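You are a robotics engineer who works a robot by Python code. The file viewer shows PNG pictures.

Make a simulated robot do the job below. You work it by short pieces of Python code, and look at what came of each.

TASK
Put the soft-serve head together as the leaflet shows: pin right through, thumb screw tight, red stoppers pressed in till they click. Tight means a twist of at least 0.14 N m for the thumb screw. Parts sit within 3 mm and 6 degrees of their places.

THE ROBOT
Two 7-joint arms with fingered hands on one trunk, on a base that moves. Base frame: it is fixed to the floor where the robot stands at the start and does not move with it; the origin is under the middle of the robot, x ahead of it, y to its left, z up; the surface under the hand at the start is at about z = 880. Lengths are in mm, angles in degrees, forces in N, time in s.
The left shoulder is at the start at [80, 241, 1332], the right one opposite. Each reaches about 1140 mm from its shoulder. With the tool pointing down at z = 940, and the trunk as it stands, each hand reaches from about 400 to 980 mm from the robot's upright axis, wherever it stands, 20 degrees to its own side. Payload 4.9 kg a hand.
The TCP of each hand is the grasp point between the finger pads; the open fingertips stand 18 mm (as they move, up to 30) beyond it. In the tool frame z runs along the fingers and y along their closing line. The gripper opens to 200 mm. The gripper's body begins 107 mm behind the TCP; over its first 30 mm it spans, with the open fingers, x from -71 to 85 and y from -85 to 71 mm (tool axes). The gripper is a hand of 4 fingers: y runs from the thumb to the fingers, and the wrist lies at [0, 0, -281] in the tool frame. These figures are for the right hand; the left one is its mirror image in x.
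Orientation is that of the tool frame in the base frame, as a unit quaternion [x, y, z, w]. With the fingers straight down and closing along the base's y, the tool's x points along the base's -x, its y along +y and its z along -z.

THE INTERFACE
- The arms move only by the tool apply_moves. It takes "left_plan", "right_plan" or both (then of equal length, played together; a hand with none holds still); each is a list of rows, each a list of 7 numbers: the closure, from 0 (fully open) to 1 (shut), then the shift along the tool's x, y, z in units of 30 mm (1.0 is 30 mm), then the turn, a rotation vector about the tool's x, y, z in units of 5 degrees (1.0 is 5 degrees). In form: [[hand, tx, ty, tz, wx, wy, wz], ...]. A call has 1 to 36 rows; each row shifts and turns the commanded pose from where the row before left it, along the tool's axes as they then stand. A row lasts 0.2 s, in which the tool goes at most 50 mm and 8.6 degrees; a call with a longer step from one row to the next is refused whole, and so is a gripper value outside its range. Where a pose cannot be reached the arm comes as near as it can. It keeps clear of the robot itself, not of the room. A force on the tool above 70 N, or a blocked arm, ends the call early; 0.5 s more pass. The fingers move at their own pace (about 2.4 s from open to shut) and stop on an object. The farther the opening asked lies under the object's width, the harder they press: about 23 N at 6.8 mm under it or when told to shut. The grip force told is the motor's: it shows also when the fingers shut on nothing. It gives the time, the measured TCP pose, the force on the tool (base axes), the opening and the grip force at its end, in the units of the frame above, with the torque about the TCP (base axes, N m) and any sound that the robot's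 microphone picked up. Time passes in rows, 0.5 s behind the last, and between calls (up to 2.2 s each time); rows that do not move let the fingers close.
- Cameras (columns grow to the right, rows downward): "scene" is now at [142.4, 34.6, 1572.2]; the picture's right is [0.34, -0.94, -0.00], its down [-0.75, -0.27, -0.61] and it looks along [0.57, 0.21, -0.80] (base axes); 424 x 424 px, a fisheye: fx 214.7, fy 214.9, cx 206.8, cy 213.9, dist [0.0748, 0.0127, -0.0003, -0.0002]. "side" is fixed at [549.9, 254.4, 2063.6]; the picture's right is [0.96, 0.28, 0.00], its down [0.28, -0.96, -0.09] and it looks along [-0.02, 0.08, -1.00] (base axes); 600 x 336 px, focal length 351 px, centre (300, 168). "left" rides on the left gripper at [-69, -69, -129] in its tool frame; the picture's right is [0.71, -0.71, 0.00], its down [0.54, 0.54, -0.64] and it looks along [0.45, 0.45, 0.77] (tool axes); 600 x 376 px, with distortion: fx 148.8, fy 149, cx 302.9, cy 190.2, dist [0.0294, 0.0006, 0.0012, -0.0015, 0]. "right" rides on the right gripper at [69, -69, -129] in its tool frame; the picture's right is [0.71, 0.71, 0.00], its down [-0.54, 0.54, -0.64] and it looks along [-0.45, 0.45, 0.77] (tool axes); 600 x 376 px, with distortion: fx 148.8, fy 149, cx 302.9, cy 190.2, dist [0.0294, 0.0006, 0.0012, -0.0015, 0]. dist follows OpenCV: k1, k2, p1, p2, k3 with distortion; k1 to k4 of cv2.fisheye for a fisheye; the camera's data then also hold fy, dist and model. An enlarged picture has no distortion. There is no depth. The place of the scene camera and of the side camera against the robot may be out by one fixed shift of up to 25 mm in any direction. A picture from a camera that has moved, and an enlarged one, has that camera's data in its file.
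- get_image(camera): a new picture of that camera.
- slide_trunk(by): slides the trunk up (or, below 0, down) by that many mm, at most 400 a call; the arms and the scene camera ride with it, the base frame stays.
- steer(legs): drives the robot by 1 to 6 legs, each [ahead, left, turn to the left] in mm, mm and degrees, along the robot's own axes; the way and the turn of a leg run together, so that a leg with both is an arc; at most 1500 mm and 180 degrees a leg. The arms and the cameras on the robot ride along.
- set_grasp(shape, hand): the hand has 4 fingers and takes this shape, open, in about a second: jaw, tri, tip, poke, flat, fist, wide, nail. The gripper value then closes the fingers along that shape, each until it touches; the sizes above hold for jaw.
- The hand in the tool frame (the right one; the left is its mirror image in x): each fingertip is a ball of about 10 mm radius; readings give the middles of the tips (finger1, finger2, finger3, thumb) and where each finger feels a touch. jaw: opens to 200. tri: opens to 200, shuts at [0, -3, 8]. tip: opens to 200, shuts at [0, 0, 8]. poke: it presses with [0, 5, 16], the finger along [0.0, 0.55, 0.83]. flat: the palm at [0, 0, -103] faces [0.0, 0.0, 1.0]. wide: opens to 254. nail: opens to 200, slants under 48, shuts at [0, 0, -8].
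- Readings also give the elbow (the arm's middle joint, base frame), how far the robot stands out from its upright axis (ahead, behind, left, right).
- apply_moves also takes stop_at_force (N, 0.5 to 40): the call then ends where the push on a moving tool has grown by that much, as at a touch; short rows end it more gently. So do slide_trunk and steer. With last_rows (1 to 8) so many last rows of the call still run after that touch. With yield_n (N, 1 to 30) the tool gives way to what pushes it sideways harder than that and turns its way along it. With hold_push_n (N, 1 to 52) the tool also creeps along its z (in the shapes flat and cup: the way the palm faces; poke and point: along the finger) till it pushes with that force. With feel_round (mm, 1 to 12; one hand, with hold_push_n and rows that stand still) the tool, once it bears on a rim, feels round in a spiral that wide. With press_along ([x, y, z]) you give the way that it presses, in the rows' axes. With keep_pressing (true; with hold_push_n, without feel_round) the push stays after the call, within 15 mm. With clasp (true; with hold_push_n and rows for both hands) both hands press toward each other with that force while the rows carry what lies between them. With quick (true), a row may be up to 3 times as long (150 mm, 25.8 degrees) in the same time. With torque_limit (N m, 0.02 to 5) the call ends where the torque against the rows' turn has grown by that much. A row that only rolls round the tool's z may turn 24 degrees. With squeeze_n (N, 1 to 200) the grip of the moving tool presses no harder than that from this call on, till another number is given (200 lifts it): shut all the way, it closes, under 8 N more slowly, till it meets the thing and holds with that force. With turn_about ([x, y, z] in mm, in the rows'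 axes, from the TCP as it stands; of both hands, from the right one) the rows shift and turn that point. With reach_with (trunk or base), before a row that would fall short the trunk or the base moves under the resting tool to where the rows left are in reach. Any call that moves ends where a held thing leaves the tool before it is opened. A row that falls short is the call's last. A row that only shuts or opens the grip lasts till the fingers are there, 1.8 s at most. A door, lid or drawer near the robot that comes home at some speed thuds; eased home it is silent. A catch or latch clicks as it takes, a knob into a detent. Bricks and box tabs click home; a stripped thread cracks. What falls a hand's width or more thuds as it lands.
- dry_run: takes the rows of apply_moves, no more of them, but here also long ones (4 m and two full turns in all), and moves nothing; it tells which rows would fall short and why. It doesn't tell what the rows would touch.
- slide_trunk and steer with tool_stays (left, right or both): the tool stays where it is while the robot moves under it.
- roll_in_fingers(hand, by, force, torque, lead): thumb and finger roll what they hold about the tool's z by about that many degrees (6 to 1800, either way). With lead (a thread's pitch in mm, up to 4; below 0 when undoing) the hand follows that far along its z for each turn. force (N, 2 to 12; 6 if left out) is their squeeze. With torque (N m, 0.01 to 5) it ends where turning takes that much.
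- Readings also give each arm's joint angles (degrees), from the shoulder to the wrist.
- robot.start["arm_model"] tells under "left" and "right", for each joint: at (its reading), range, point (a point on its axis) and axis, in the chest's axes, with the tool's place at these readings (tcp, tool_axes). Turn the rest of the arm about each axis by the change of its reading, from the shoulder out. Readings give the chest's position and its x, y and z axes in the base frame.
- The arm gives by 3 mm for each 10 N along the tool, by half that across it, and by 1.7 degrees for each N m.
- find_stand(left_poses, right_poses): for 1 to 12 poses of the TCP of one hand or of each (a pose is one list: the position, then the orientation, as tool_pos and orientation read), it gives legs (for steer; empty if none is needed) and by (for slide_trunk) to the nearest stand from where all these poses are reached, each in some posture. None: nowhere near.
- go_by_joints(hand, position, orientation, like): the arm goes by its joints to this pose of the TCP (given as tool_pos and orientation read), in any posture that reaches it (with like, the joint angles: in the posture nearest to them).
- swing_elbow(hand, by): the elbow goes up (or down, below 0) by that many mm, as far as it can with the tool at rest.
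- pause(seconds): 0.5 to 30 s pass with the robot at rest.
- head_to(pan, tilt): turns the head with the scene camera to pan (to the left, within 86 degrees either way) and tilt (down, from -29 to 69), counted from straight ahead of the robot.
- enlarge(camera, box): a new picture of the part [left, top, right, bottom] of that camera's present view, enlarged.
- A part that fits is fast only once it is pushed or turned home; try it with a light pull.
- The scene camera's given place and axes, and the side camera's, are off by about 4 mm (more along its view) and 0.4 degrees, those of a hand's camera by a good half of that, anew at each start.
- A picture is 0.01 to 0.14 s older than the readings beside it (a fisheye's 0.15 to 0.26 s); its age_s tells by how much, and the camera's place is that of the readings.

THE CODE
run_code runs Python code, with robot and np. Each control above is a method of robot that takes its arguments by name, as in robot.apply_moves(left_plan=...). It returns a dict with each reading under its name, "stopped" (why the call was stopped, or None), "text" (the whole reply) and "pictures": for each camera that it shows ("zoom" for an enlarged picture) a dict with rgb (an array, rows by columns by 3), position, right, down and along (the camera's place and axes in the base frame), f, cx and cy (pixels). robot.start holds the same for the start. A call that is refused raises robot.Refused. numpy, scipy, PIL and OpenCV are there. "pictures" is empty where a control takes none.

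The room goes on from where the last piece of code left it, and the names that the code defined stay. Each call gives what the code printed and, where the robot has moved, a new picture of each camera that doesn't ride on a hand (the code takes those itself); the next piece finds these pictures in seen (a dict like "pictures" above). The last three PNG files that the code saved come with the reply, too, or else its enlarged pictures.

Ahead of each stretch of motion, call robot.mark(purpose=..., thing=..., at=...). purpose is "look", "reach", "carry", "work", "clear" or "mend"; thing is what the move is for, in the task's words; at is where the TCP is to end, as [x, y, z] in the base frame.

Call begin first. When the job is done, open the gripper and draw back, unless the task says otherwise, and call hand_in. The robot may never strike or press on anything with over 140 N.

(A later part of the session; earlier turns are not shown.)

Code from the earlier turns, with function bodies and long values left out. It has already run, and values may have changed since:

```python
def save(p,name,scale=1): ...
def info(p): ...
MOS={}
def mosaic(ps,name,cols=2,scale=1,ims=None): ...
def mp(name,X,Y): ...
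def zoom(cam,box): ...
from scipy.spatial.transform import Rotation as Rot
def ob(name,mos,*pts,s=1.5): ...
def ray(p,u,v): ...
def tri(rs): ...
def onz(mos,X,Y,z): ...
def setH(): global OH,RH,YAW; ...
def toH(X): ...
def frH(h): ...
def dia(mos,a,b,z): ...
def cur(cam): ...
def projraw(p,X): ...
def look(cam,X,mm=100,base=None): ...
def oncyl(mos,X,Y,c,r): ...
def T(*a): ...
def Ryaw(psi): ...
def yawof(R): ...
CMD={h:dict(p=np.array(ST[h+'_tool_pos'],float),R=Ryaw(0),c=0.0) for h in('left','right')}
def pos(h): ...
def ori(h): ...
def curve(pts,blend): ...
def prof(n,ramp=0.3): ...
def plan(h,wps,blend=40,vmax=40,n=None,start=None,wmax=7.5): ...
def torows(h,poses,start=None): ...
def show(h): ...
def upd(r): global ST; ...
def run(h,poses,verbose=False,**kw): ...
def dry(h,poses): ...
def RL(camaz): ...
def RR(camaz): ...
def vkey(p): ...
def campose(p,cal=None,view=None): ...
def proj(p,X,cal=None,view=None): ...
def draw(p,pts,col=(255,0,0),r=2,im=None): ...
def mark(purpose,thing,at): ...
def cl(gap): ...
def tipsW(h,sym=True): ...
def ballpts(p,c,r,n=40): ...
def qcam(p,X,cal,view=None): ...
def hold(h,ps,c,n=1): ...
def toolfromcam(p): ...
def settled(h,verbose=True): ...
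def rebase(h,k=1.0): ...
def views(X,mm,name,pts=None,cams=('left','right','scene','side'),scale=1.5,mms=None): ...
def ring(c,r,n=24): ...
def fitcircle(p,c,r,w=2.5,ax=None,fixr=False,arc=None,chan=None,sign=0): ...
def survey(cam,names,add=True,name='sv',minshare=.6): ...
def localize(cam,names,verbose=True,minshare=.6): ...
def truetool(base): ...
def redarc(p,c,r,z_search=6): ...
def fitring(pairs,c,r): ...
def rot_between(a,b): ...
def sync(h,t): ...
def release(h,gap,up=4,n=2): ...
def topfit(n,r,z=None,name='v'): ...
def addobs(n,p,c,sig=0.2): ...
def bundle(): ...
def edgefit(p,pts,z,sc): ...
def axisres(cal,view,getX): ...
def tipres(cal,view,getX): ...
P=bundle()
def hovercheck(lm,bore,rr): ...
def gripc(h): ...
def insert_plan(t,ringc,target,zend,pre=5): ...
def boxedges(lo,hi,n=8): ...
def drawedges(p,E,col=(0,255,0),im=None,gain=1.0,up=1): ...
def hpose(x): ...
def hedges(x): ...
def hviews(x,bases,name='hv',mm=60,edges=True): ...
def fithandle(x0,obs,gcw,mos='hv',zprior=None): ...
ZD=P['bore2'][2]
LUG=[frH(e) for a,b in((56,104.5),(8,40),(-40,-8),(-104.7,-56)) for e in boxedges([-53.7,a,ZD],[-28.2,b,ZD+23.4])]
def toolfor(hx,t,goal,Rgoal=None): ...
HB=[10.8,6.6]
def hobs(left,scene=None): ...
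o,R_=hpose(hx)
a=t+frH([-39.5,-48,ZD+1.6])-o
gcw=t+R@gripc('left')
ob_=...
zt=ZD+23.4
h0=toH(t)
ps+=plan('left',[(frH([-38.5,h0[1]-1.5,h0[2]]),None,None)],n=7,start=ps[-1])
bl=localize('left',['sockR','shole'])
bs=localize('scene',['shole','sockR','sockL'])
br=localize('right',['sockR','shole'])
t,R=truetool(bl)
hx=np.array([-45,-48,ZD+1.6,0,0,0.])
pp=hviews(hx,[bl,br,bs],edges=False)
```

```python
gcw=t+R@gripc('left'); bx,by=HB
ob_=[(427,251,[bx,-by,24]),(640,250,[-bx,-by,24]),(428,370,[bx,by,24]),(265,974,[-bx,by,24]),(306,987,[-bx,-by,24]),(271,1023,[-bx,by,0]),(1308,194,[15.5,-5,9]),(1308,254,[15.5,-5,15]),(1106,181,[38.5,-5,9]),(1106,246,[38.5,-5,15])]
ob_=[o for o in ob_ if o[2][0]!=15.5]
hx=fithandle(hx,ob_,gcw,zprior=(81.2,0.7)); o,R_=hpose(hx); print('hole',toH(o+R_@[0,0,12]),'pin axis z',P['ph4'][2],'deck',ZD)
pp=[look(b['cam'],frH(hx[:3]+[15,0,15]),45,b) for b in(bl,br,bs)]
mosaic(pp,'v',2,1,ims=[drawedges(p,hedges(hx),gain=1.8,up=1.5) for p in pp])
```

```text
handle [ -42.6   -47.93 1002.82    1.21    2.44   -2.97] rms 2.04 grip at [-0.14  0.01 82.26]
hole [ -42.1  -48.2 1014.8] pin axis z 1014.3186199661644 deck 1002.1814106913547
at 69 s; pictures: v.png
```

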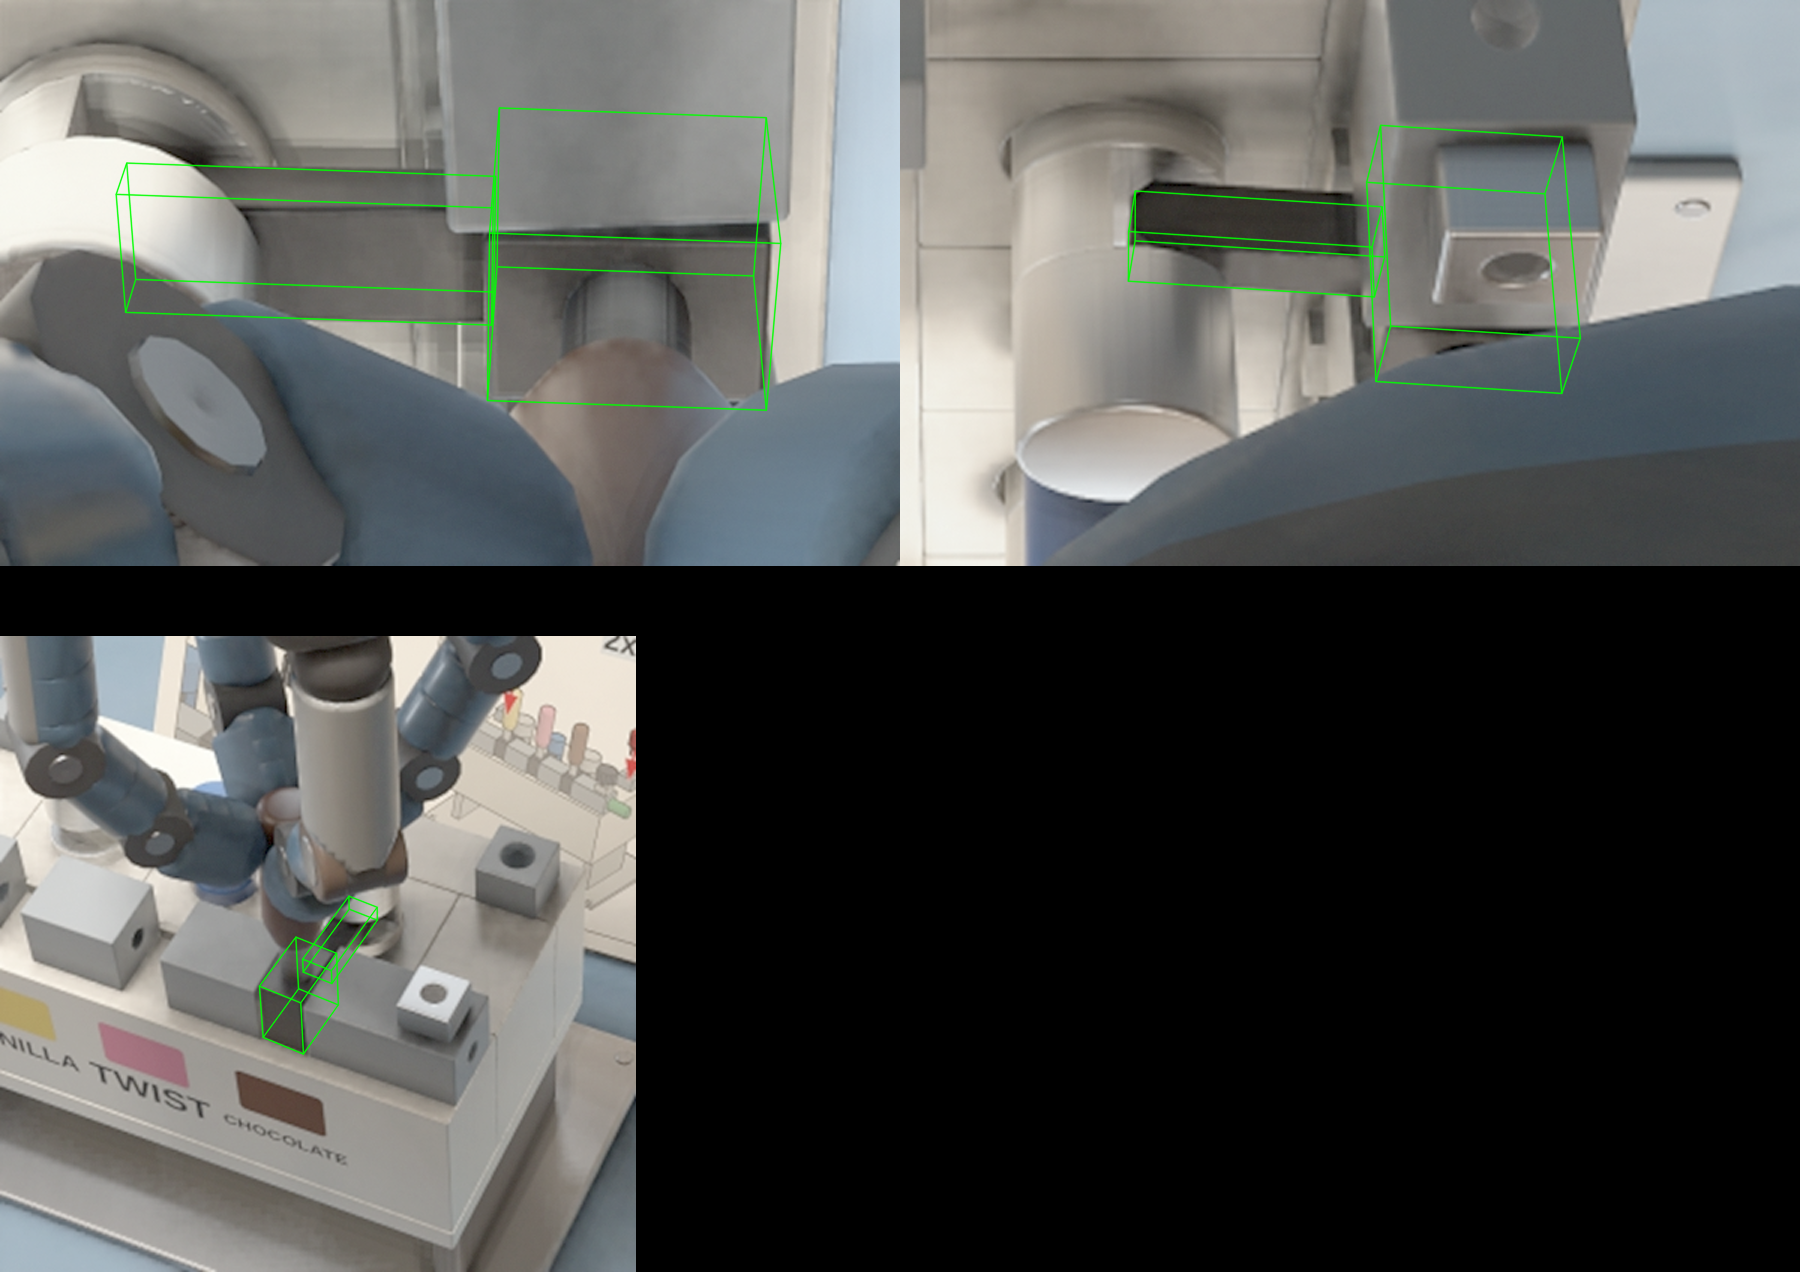

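```python
def Rh(ax,deg): return RH@Rot.from_euler(ax,deg,degrees=True).as_matrix()@RH.T
sync('left',t); a=t+RH@[-1.5,0.3,0.3]
mark('work','brown handle',a)
ps=plan('left',[(a,Rh('y',-3.0)@CMD['left']['R'],None)],n=3); run('left',ps)
bl=localize('left',['sockR','shole']); bs=localize('scene',['shole','sockR','sockL']); br=localize('right',['sockR','shole'])
t,R=truetool(bl); print('tool',toH(t))
hx=np.array([-41,-48,ZD+.1,0,0,0.])
HM=boxedges([-10.8,-6.6,0],[10.8,6.6,23.6])+boxedges([11,-5,8.5],[40.5,5,15.5])
pp=hviews(hx,[bl,br,bs],edges=True,mm=45)
```

```text
left t 70.3 posH [ -40.24  -45.48 1088.3 ] meas-cmd [-0.37  3.22 -1.  ] yawH -46.00 zaxisH(deg) [0.88 1.01] F_H [-1.12  0.23  2.7 ] T_H [-0.03  0.09  0.01] gap 27.4 grip 22.9
   tips [[-15.4, 0.0, 3.5], [-0.1, 14.6, 3.6], [15.3, 0.2, 3.8], [-0.7, -16.8, 5.2]] j [-62.0, 87.8, 81.9, 132.3, -92.3, -96.1, -29.6] stopped None {'left_touch': [[-10.3, -0.2, 5.0], [0.2, 7.9, 4.6], [9.2, 0.4, 3.4], [0.0, -10.4, 4.1]]}
left view fix [-0.43 -0.81  0.12  0.14  0.03 -0.16] on [('sockR', [-0.3, 1.0]), ('shole', [-0.6, 1.3])] res 0.7
scene view fix [-0.01 -0.13  0.08 -0.   -0.    0.06] on [('shole', [-0.2, -0.1]), ('sockR', [-0.1, -0.0])] res 0.5
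right view fix [-0.   -0.09 -0.12  0.04  0.05  0.11] on [('sockR', [-0.0, 1.0]), ('shole', [-0.1, 0.5])] res 0.4
tool [ -40.02  -48.29 1088.61]
at 70 s; pictures: scene, side, hv.png
```

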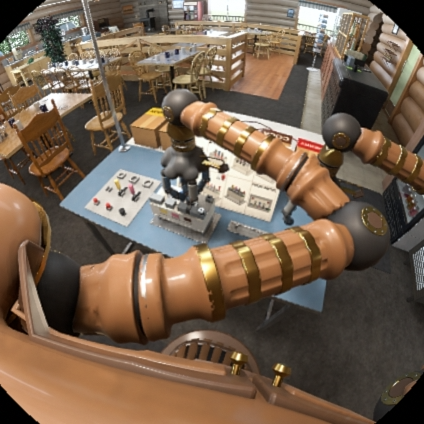

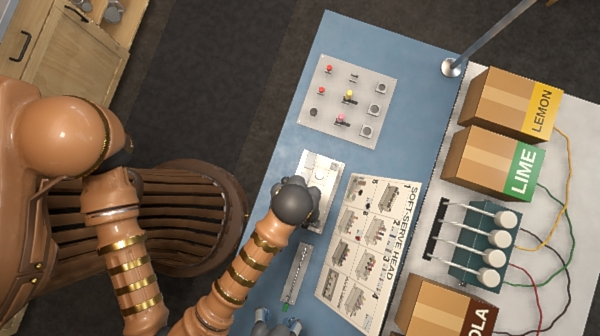

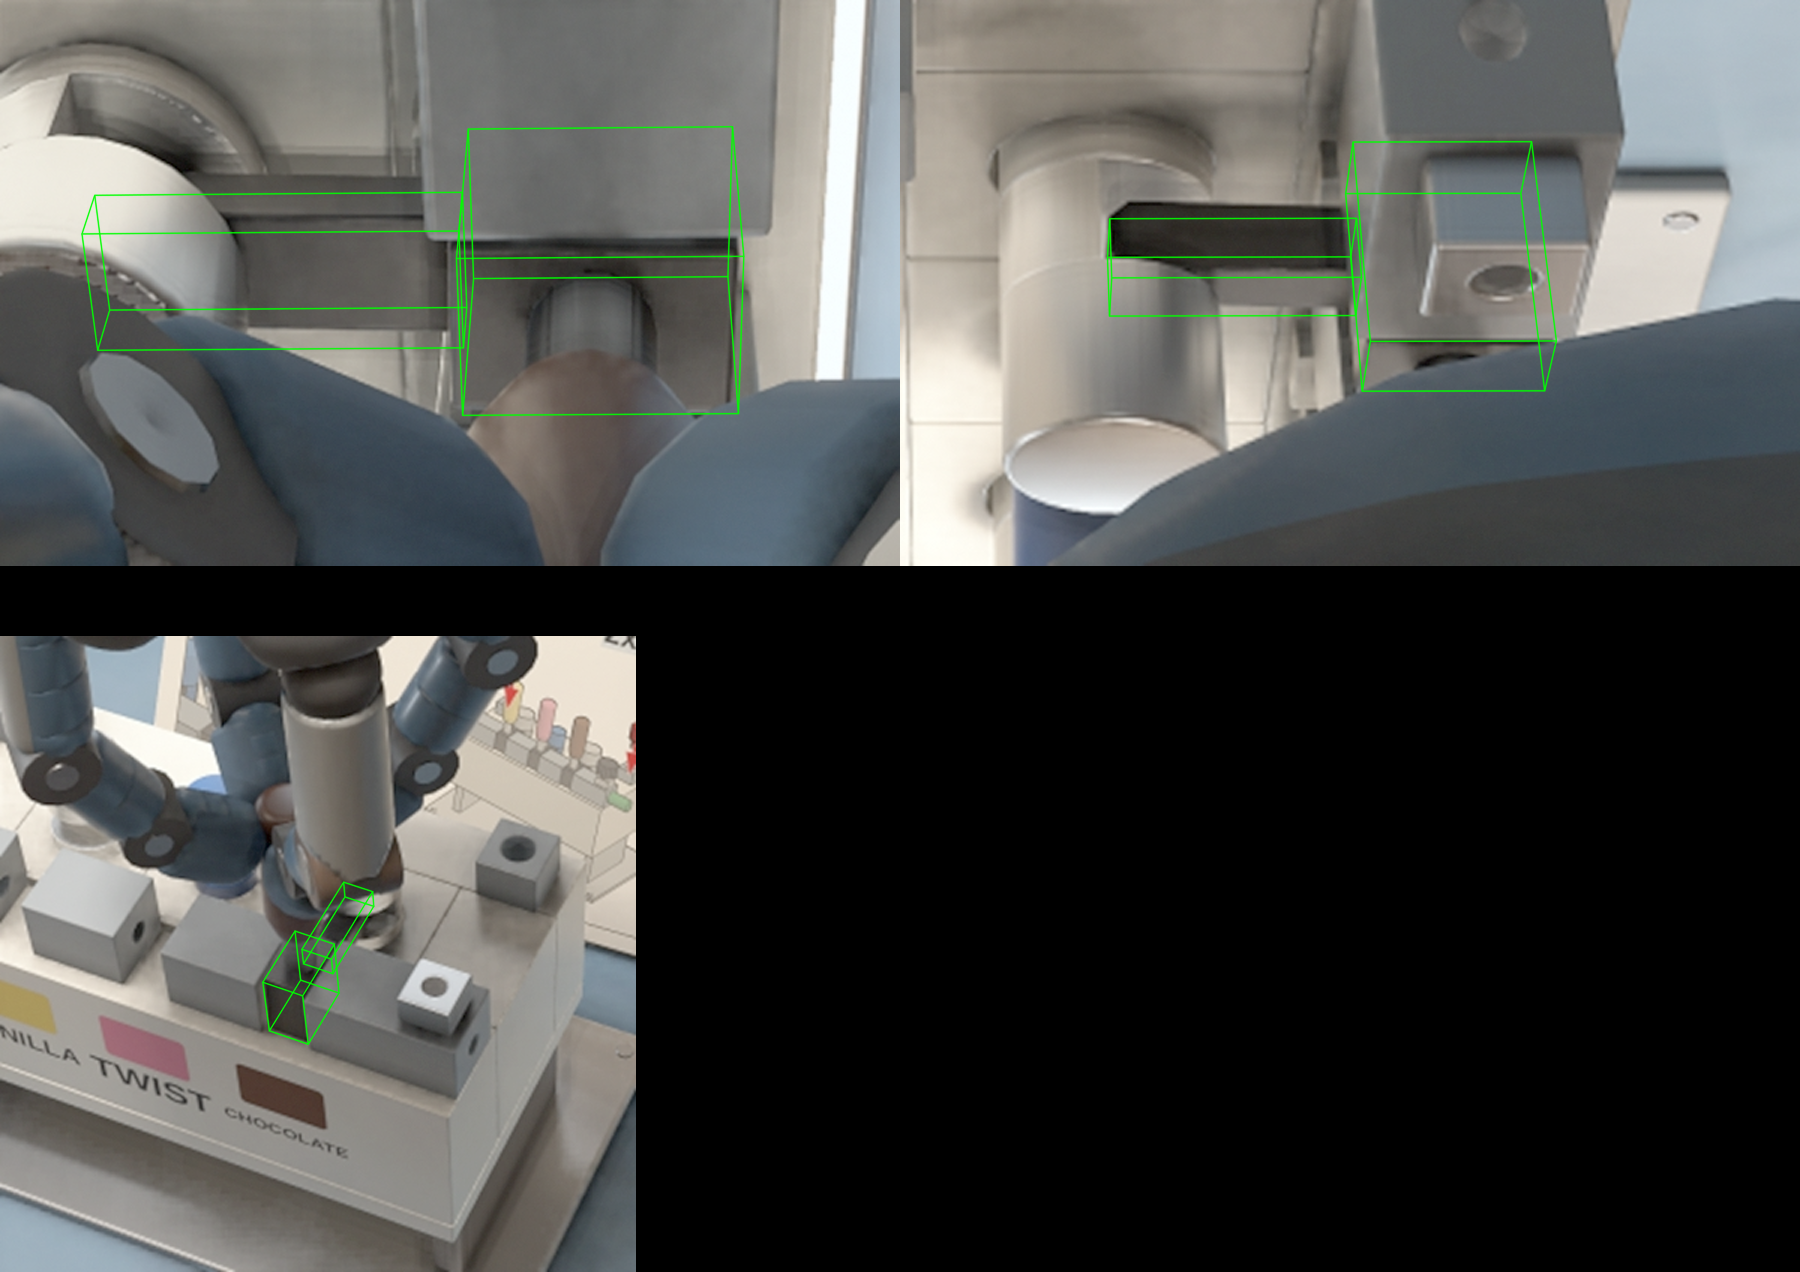

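```python
sync('left',t)
mark('clear','brown handle',t+[0,0,25])
ps=hold('left',[dict(CMD['left'])],cl(34),1)[1:]; ps=hold('left',ps,cl(34),1); ps+=plan('left',[(ps[-1]['p']+[0,0,24],None,cl(40))],n=3,start=ps[-1]); run('left',ps)
g=frH([5.6,250.5,975.5]); p0=CMD['left']['p']
mark('reach','pink handle',g)
ps=plan('left',[(p0+[0,0,18],RL(270),cl(40)),(g+[0,0,120],RL(270),cl(40)),(g+[0,0,14],RL(270),cl(40))],blend=[18,70],vmax=36)
print(len(ps)); run('left',ps)
def pickview(n,c0):
    base=cur('left'); t,R=toolfromcam(base); print('tool',toH(t),'vs cmd',(t-CMD['left']['p'])@RH)
    a=look('left',frH([c0[0],c0[1],945]),70,base); bs=localize('scene',['shole','sockR','sockL'],False); br=localize('right',['sockR','shole'],False)
    b=look('right',frH([-28,-48,1015]),45,br); d=look('scene',frH([-30,0,1030]),120,bs)
    E=hedges(np.array([c0[0],c0[1],887,0,0,0.])); top=ring(frH([c0[0],c0[1],975]),9.2,25)
    ims=[drawedges(a,E[:12]+[top[i:i+2] for i in range(24)],gain=1.5,up=1.5),drawedges(b,hedges(np.array([-41,-48,ZD,0,0,0.])),gain=1.5,up=1.5),drawedges(d,[],up=1.5)]
    mosaic([a,b,d],'pk',2,1,ims=ims); MOS['pk'].update(scale=1.5,w=MOS['pk']['w']/1.5,h=MOS['pk']['h']/1.5); return t
HM=boxedges([-10.8,-6.6,0],[10.8,6.6,23.6])+boxedges([11,-5,6.5],[40.5,5,14.5])
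t=pickview('pink',[5.6,250.5])
```

```text
left t 72.4 posH [ -39.06  -46.91 1113.4 ] meas-cmd [0.96 1.38 0.79] yawH -46.00 zaxisH(deg) [0.88 1.01] F_H [-0.15 -0.91  0.1 ] T_H [ 0.04  0.   -0.01] gap 41.2 grip 0.0
   tips [[-31.0, -0.3, 8.0], [-0.6, 29.6, 8.1], [29.8, -0.5, 8.1], [-0.2, -29.5, 6.9]] j [-61.9, 89.7, 79.2, 132.0, -95.5, -96.8, -29.8] stopped None {}
15
left t 76.4 posH [  6.   251.63 989.9 ] meas-cmd [0.4  1.13 0.4 ] yawH -44.87 zaxisH(deg) [0.01 0.36] F_H [ 0.59 -1.47  0.6 ] T_H [ 0.02 -0.01  0.04] gap 40.7 grip 0.0
   tips [[-31.0, -0.3, 8.0], [-0.6, 29.6, 8.1], [29.8, -0.5, 8.1], [-0.2, -29.5, 6.9]] j [-20.7, 85.2, 92.7, 108.0, -83.5, -88.7, -46.0] stopped None {}
tool [  6.37 250.32 991.68] vs cmd [ 0.77 -0.18  2.18]
at 76 s; pictures: scene, side, pk.png
```

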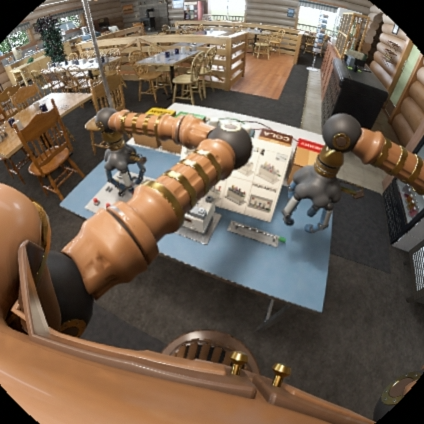

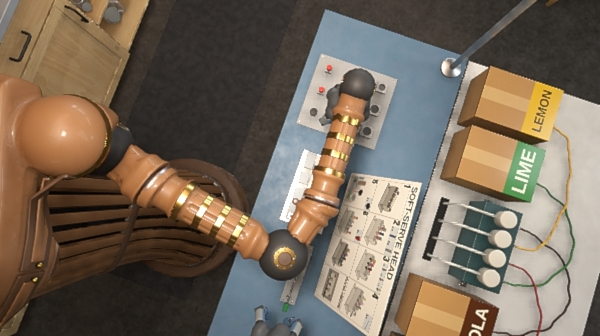

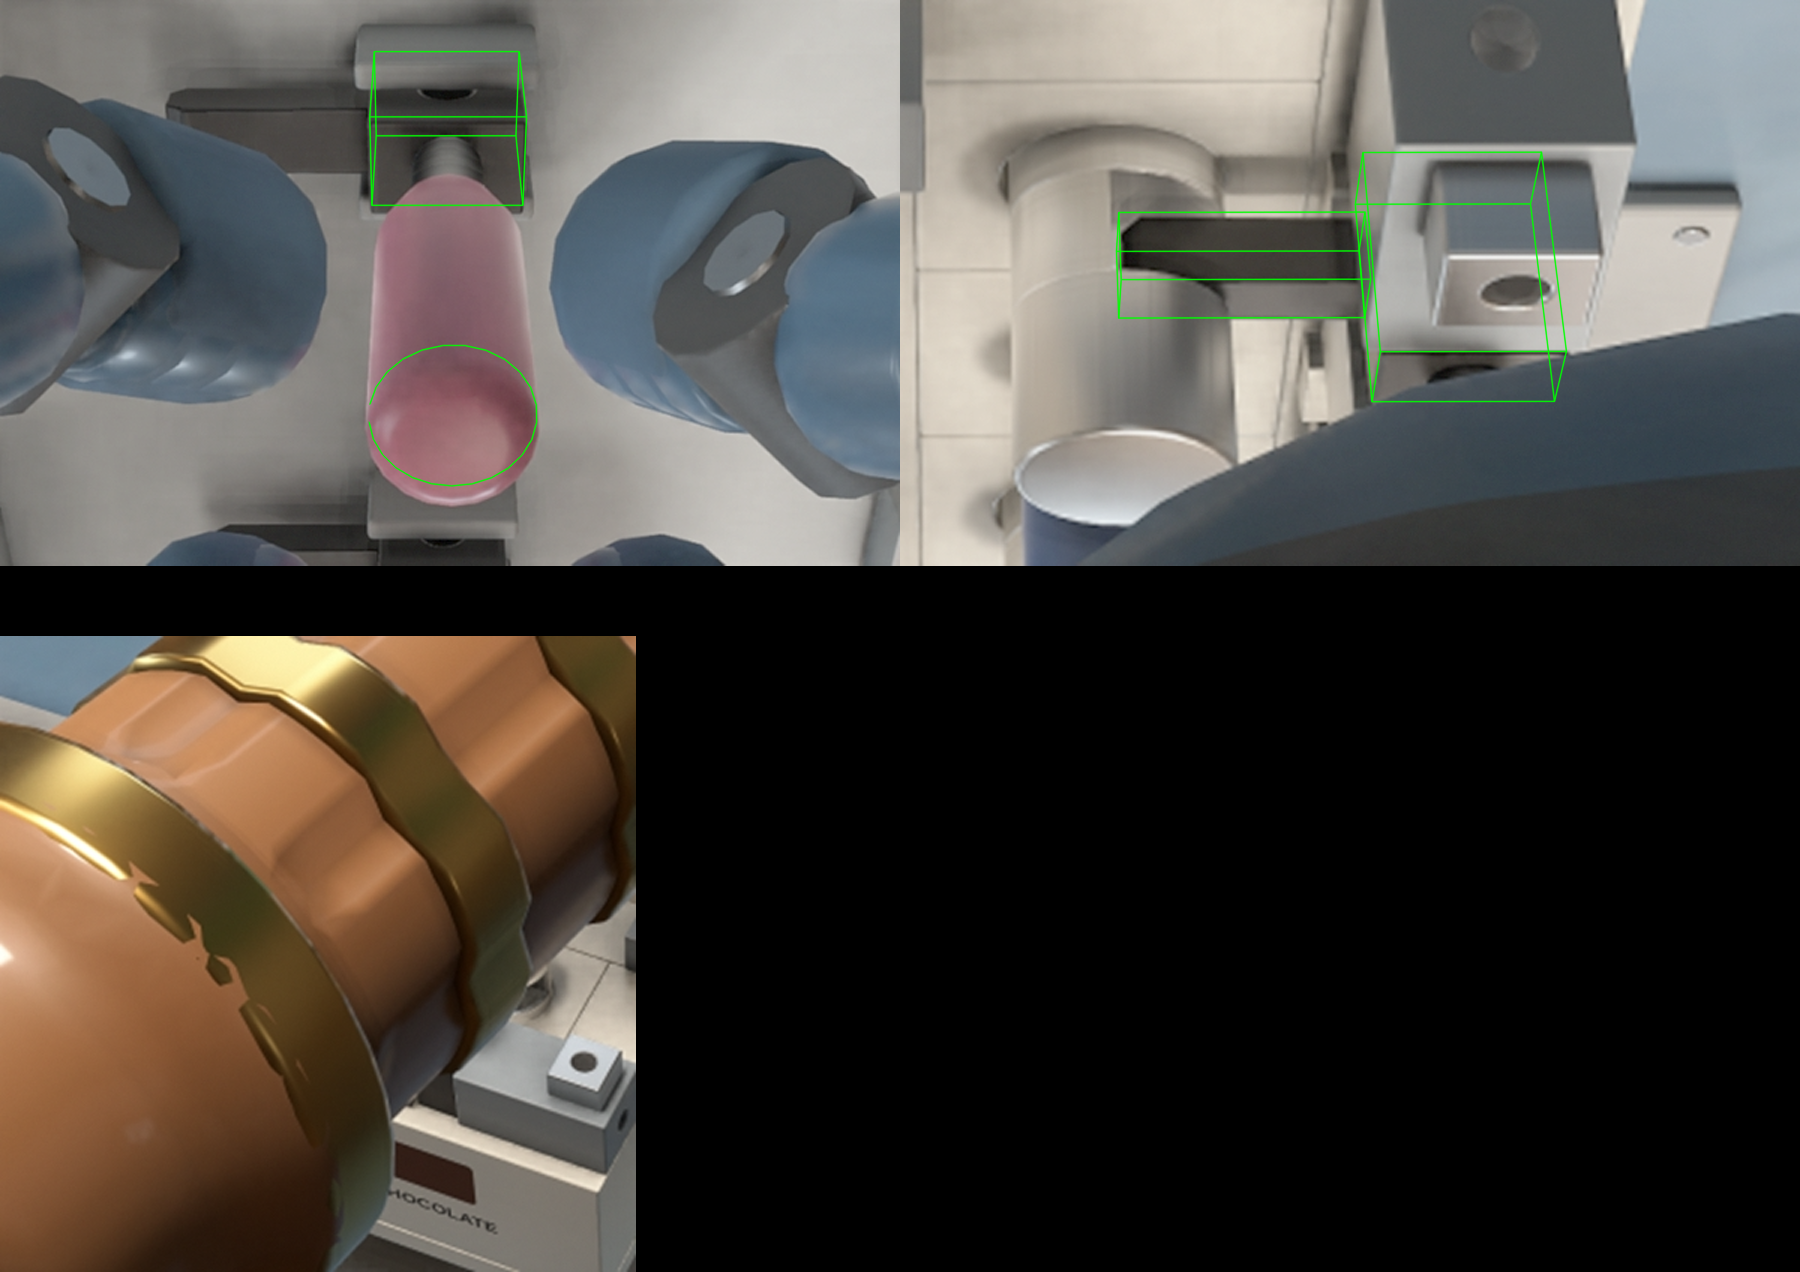

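```python
tb=frH([-40.02,-48.29,1088.61]); q=np.sqrt(.5)
def onplane(mos,X,Y,p0,n):
    o,d=ray(*mp(mos,X,Y)); return o+d*((p0-o)@n)/(d@n)
n=RH@[-q,-q,0]
for nm,X,Y in(('rr DIP',427,773),('rr PIP',505,661),('fl DIP',153,845),('fl PIP',62,777)):
    for w in (10,12):
        Xw=onplane('hv',X,Y,tb+n*w,n); h=(Xw-tb)@RH; print(nm,w,'radial %.1f height %.1f'%(h@[q,-q,0],h[2]))
```

```text
rr DIP 10 radial 39.0 height 12.1
rr DIP 12 radial 38.4 height 14.3
rr PIP 10 radial 62.3 height 45.7
rr PIP 12 radial 61.6 height 47.8
fl DIP 10 radial -39.2 height 15.1
fl DIP 12 radial -39.5 height 17.3
fl PIP 10 radial -59.0 height 49.0
fl PIP 12 radial -59.2 height 51.0
at 76 s; pictures: none, as the robot has not moved
```

```python
g=frH([5.5,251.0,976.0])
mark('reach','pink handle',g)
ps=plan('left',[(g+[0,0,6],None,cl(36)),(g,None,cl(32))],blend=5,n=4); ps=hold('left',ps,cl(9),2); run('left',ps)
p,t,R=settled('left')
p0=CMD['left']['p']; tgt=frH([-67,0,1112])
mark('carry','pink handle',tgt)
ps=plan('left',[(p0+[0,0,30],None,None),(frH([-15,235,1128]),None,None),(frH([-67,0,1130]),None,None),(tgt,None,None)],blend=[10,80,16],vmax=34)
print(len(ps)); run('left',ps)
bl=localize('left',['sockR','shole']); bs=localize('scene',['shole','sockR','sockL'])
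t,R=truetool(bl); print('tool',toH(t),np.degrees(R[:,2]@RH)[:2],yawof(R)-YAW)
hx=np.r_[toH(t)-[0,0,86],0,0,0]
pp=hviews(hx,[bl,bs],edges=False)
```

```text
left t 79.0 posH [  5.29 251.79 977.5 ] meas-cmd [-0.21  0.79  1.5 ] yawH -44.87 zaxisH(deg) [0.01 0.36] F_H [ 0.8  -0.05 -0.8 ] T_H [-0.02 -0.03  0.03] gap 15.6 grip 16.2
   tips [[-16.1, 0.8, 8.2], [0.1, 16.5, 8.5], [16.6, -0.5, 6.7], [-0.8, -15.6, 7.1]] j [-20.5, 84.1, 93.6, 107.7, -82.2, -88.1, -46.0] stopped None {'left_mean force': [-0.07, -0.14, -0.01], 'left_touch': [[-8.6, 0.1, 6.5], [-0.5, 9.3, 6.8], [8.6, 0.1, 7.4], [-0.3, -9.2, 6.3]], 'right_mean force': [-0.03, 0.03, 0.09]}
settled left [  5.45 251.79 976.42] vs cmd [-0.05  0.79  0.42] yaw -44.90 tilt [0.07 0.17]
15
left t 83.0 posH [ -67.04    1.9  1110.5 ] meas-cmd [-0.04  1.9  -1.5 ] yawH -44.87 zaxisH(deg) [-0.03  0.26] F_H [ 0.03  1.1  -0.4 ] T_H [ 0.01 -0.03  0.01] gap 15.8 grip 23.3
   tips [[-16.1, 0.8, 8.2], [0.6, 15.8, 7.0], [16.6, -0.5, 6.7], [-0.3, -14.9, 7.6]] j [-55.4, 90.3, 78.8, 134.4, -97.0, -97.5, -37.8] stopped None {'left_touch': [[-9.2, 0.1, 7.3], [0.2, 10.0, 6.8], [8.9, 0.2, 7.4], [0.3, -8.6, 7.2]]}
left view fix [ 0.38 -0.24 -0.87  0.17  0.05 -0.11] on [('sockR', [-0.1, 1.1]), ('shole', [0.3, 1.3])] res 0.7
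scene view fix [ 0.01 -0.06  0.04 -0.    0.01  0.03] on [('shole', [-0.1, 0.0]), ('sockR', [-0.1, 0.1])] res 0.2
tool [ -66.7    -0.28 1111.48] [0.04 0.14] -44.84846248031713
at 83 s; pictures: scene, side, hv.png
```

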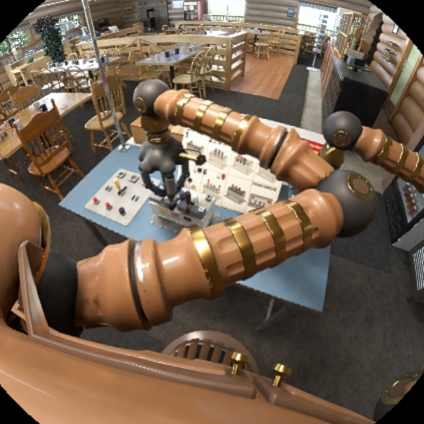

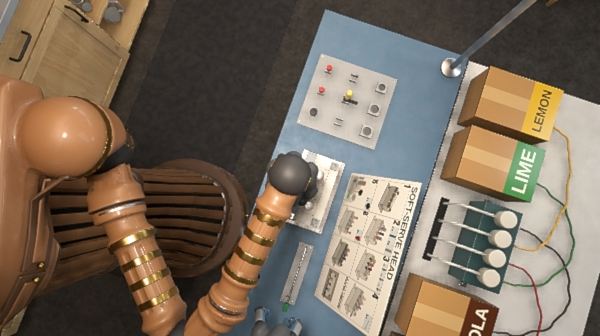

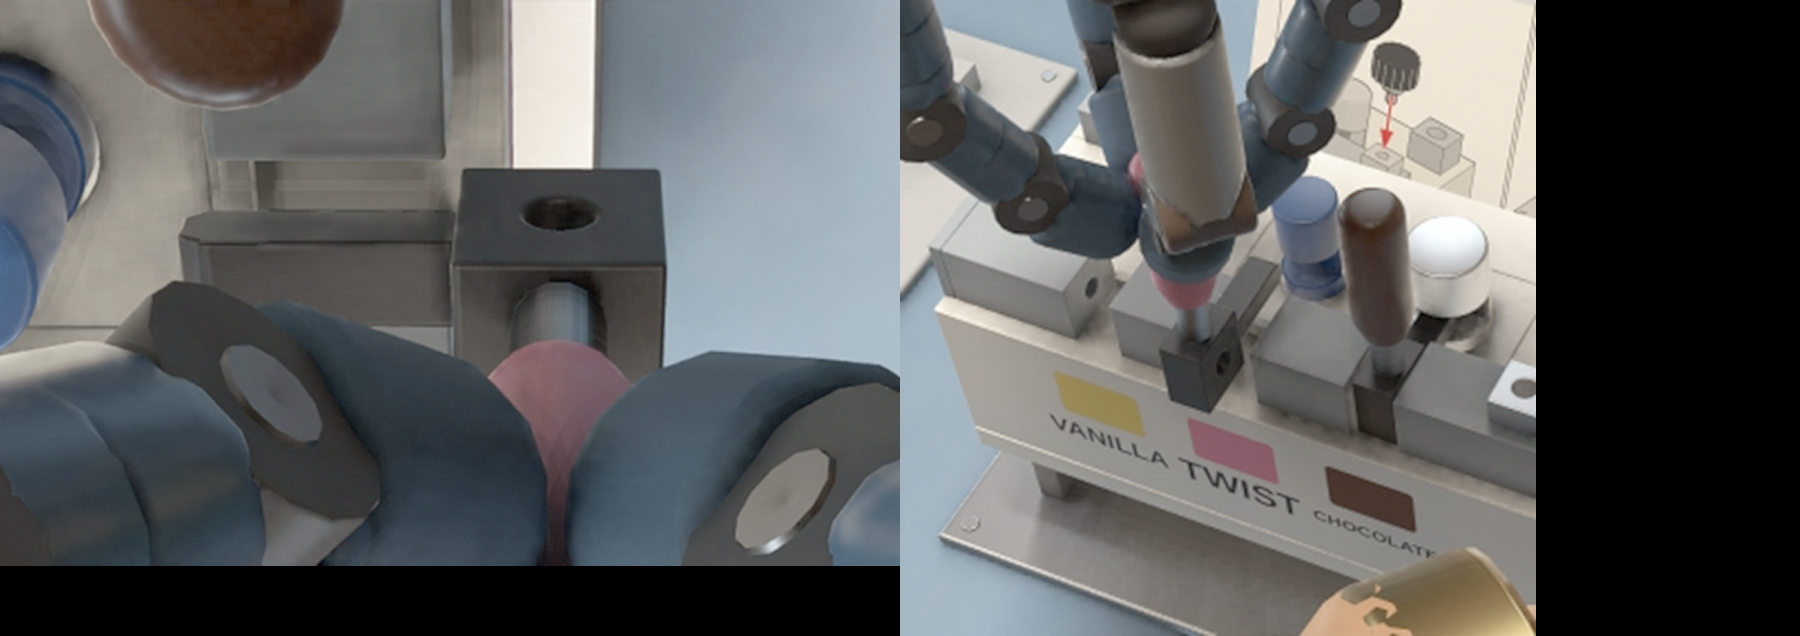

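```python
def hobs(left,scene=None):
    bx,by=10.8,6.6; H_=23.6
    Lm=[[bx,-by,0.2],[-bx,-by,0.2],[bx,-by,H_],[-bx,-by,H_],[-bx,by,H_],[0,-by,12],[bx,-5,14.5],[bx,5,14.5],[38.5,-5,14.5]]
    Sm=[[-bx,by,H_],[-bx,-by,H_],[-bx,-by,0.2],[-bx,by,0.2],[0,-by,12]]
    return [(*a,m) for a,m in zip(left,Lm) if a]+[(*a,m) for a,m in zip(scene or [],Sm) if a]
gcw=t+R@gripc('left')
hx=fithandle(hx,hobs([(462,170),(660,170),(453,266),(667,266),None,(561,214),(451,241),(451,327),(200,244)],[(1159,347),(1201,360),(1210,411),(1169,399),(1224,363)]),gcw)
sync('left',t)
a,Rn=toolfor(hx,t,[-67,0,ZD+2.3]); print(toH(a)-toH(t))
mark('carry','pink handle',a)
ps=plan('left',[(a+[0,0,14],Rn,None),(a,Rn,None)],blend=6,n=6); run('left',ps)
bl=localize('left',['sockR','shole']); bs=localize('scene',['shole','sockR','sockL'])
t,R=truetool(bl); print('tool',toH(t),'aim',toH(a))
hx=np.array([-67,0,ZD+2.3,0,0,0.]); hx[:3]+=(t-a)@RH
pp=hviews(hx,[bl,bs],edges=False)
```

```text
handle [ -66.56   -0.42 1025.11   -0.47    0.22    1.33] rms 1.38 grip at [-0.28  0.   78.99]
[ -0.77  -0.28 -20.63]
left t 84.7 posH [ -68.      1.34 1089.1 ] meas-cmd [-0.53  1.9  -1.74] yawH -46.25 zaxisH(deg) [0.19 0.79] F_H [-1.1   0.03 -1.1 ] T_H [ 0.02 -0.02  0.01] gap 15.8 grip 23.1
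   tips [[-16.1, 0.8, 8.2], [0.6, 15.8, 7.0], [16.6, -0.5, 6.7], [-0.3, -14.9, 7.6]] j [-56.1, 88.4, 81.2, 135.3, -94.0, -96.4, -39.0] stopped None {'left_touch': [[-8.7, 0.0, 6.6], [-0.5, 10.3, 7.2], [9.2, 0.1, 6.9], [-0.1, -9.2, 8.1]]}
left view fix [ 0.73 -0.38 -1.06  0.2   0.08 -0.07] on [('sockR', [0.5, 1.4]), ('shole', [0.9, 1.6])] res 0.9
scene view fix [ 0.   -0.08  0.05  0.   -0.    0.03] on [('shole', [-0.2, -0.1]), ('sockR', [-0.1, -0.1])] res 0.3
tool [ -68.54    0.25 1090.07] aim [ -67.47   -0.57 1090.84]
at 85 s; pictures: scene, side, hv.png
```

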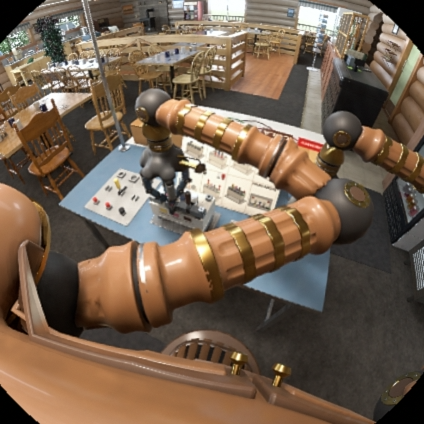

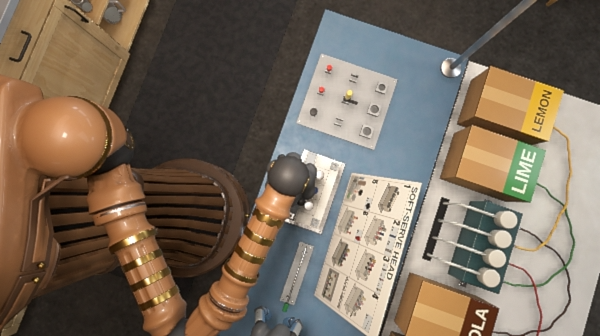

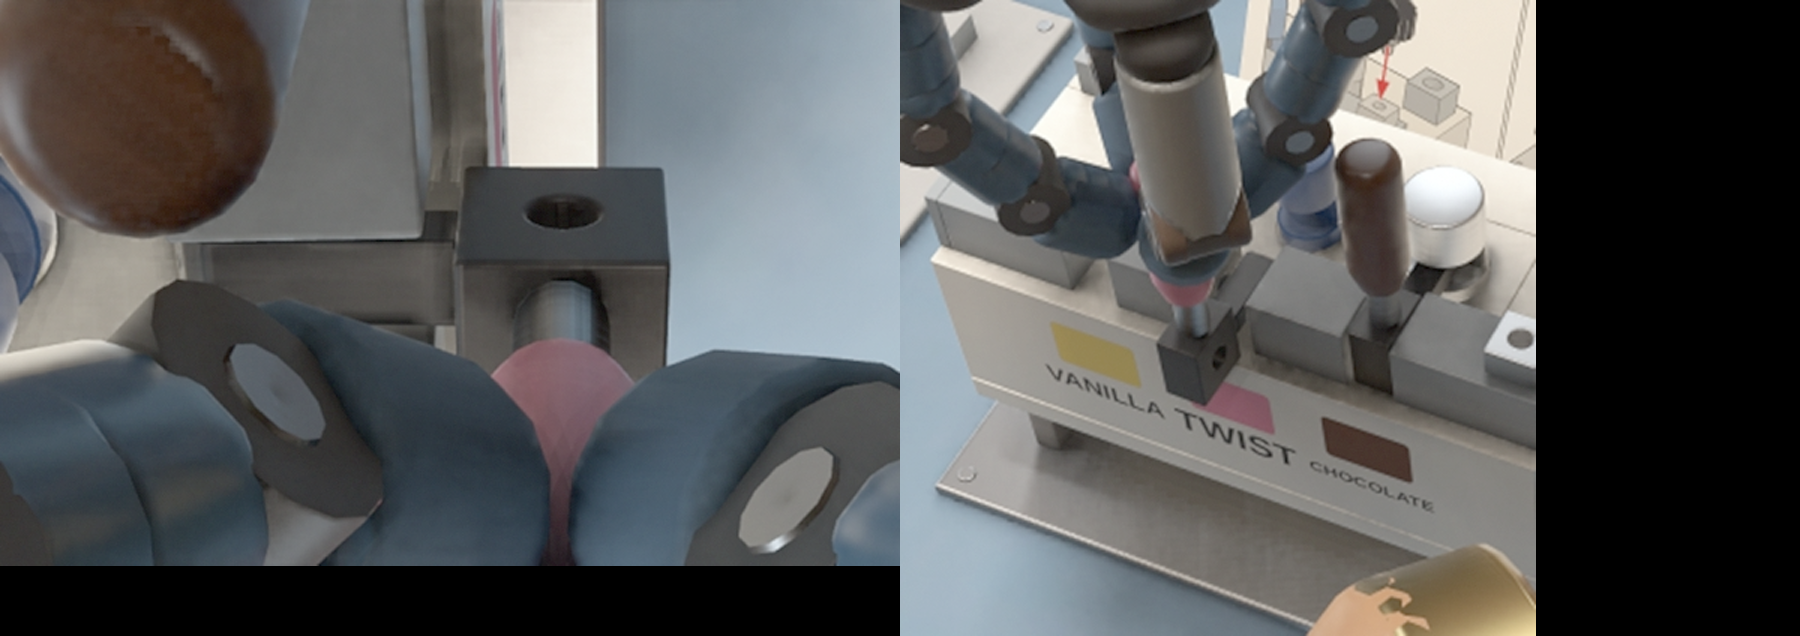

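```python
gcw=t+R@gripc('left')
hx=fithandle(hx,hobs([(466,168),(663,168),(456,263),(671,263),None,(564,211),(454,239),(454,324),None],[(1157,343),(1198,356),(1207,407),(1167,394),(1220,357)]),gcw,zprior=(79,0.7))
print('lug edge',toH(onz('hv',172,241,ZD+23.4)),toH(onz('hv',420,237,ZD+23.4)))
sync('left',t)
a,Rn=toolfor(hx,t,[hx[0]+0.5,-0.2,ZD+1.8]); print(toH(a)-toH(t))
b=a+RH@[-40.3-toH(a)[0],0,-0.3]; Re=Rh('y',-1.8)@Rn
mark('carry','pink handle',b)
ps=plan('left',[(a,Rn,None)],n=2); ps+=plan('left',[(a+(b-a)*0.75,Rn,None),(b,Re,None)],n=8,blend=1,start=ps[-1])
run('left',ps,stop_at_force=6)
bl=localize('left',['sockR','shole']); bs=localize('scene',['shole','sockR','sockL'])
t,R=truetool(bl); print('tool',toH(t),'aim',toH(b))
hx=np.array([-41,0,ZD+.1,0,0,0.])
pp=hviews(hx,[bl,bs],edges=True,mm=50)
```

```text
handle [ -68.09    0.53 1004.58   -0.09    0.15   -1.32] rms 0.86 grip at [-0.48  0.16 78.12]
lug edge [ -28.88   -7.96 1025.58] [ -53.88   -7.89 1025.58]
[ 0.29 -0.88 -0.6 ]
left t 86.9 posH [ -39.06   -0.13 1089.2 ] meas-cmd [1.24 0.51 0.03] yawH -45.09 zaxisH(deg) [1.95 0.61] F_H [-1.9  -0.11 -0.4 ] T_H [0.   0.13 0.04] gap 16.2 grip 22.8
   tips [[-16.1, 0.8, 8.2], [0.6, 15.8, 7.0], [16.6, -0.5, 6.7], [-0.3, -14.9, 7.6]] j [-55.4, 88.3, 81.4, 132.3, -91.7, -96.5, -35.4] stopped None {'left_touch': [[-8.8, 0.4, 6.6], [-0.1, 10.1, 8.0], [9.6, -0.1, 7.2], [0.2, -8.9, 6.5]]}
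left view fix [ 0.9   0.18 -1.43  0.17  0.04 -0.01] on [('sockR', [0.5, 1.3]), ('shole', [1.2, 1.3])] res 1.4
scene view fix [ 0.19 -0.08 -0.05  0.   -0.01  0.06] on [('shole', [-0.3, -0.0]), ('sockR', [-0.0, 0.0]), ('sockL', [-0.4, -0.1])] res 0.7
tool [ -40.26   -0.89 1088.86] aim [ -40.3    -0.63 1089.17]
at 87 s; pictures: scene, side, hv.png
```

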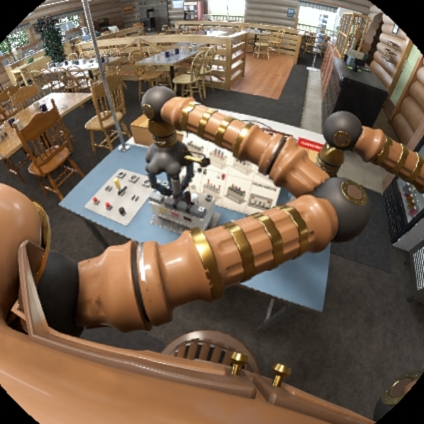

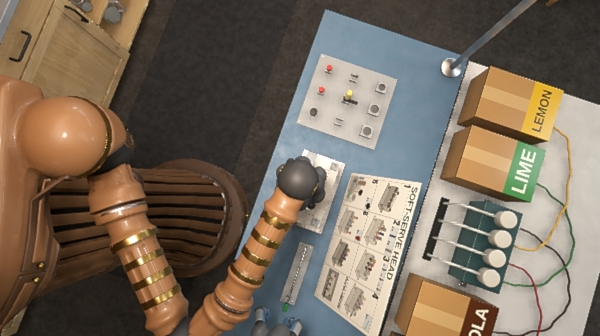

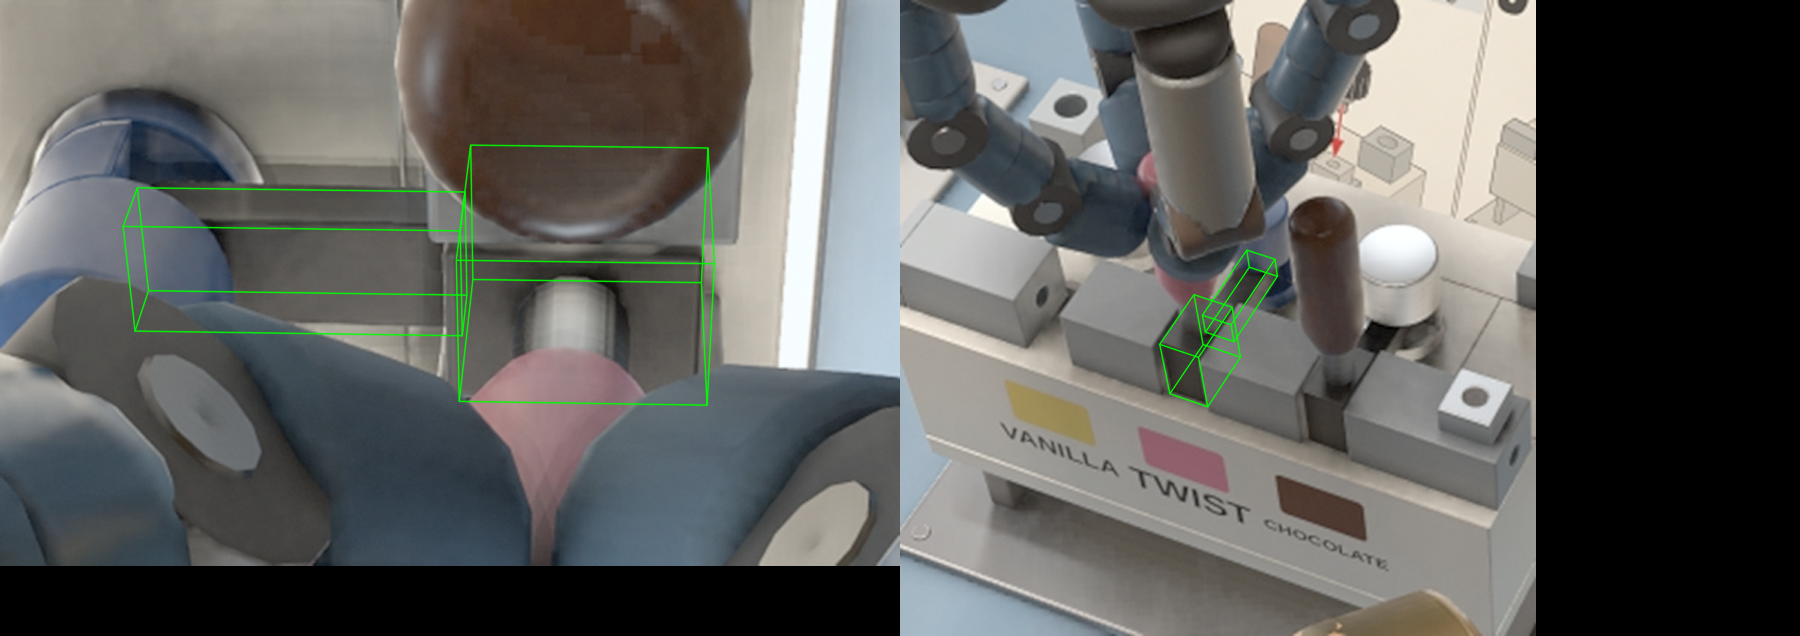

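```python
sync('left',t)
def letgo(thing,down=1.4,rise=26):
    p0=CMD['left']['p']; mark('clear',thing,p0+[0,0,rise])
    ps=[dict(CMD['left'],p=p0-[0,0,down])]; ps=hold('left',ps,cl(34),2); ps+=plan('left',[(ps[-1]['p']+[0,0,rise],None,cl(40))],n=3,start=ps[-1]); run('left',ps)
letgo('pink handle')
g=frH([5.5,330.3,975.5]); p0=CMD['left']['p']
mark('reach','yellow handle',g)
ps=plan('left',[(p0+[0,0,18],RL(270),cl(40)),(g+[0,0,120],RL(270),cl(40)),(g+[0,0,14],RL(270),cl(40))],blend=[18,70],vmax=36)
print(len(ps)); run('left',ps)
t=pickview('yellow',[5.5,330.3])
```

```text
left t 89.3 posH [ -37.88    0.24 1114.9 ] meas-cmd [2.37 1.13 1.44] yawH -45.25 zaxisH(deg) [2.2  0.63] F_H [-0.26 -0.62 -0.3 ] T_H [ 0.04 -0.01 -0.01] gap 40.5 grip 0.1
   tips [[-29.3, 0.7, 8.0], [-0.1, 28.7, 8.7], [29.5, -0.1, 8.0], [0.0, -29.9, 7.4]] j [-55.2, 90.8, 78.3, 131.8, -95.3, -97.1, -35.5] stopped None {}
16
left t 93.6 posH [  9.06 332.46 990.  ] meas-cmd [3.56 2.16 0.5 ] yawH -45.08 zaxisH(deg) [0.02 0.36] F_H [ 0.12 -0.39  0.4 ] T_H [ 0.02 -0.03 -0.03] gap 40.5 grip 0.1
   tips [[-29.3, 0.7, 8.0], [-0.1, 29.6, 7.2], [29.5, -0.1, 8.0], [0.0, -29.9, 7.4]] j [-10.3, 85.7, 91.8, 98.9, -84.3, -88.6, -47.4] stopped None {}
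tool [  7.67 333.27 990.66] vs cmd [2.17 2.97 1.16]
at 94 s; pictures: scene, side, pk.png
```

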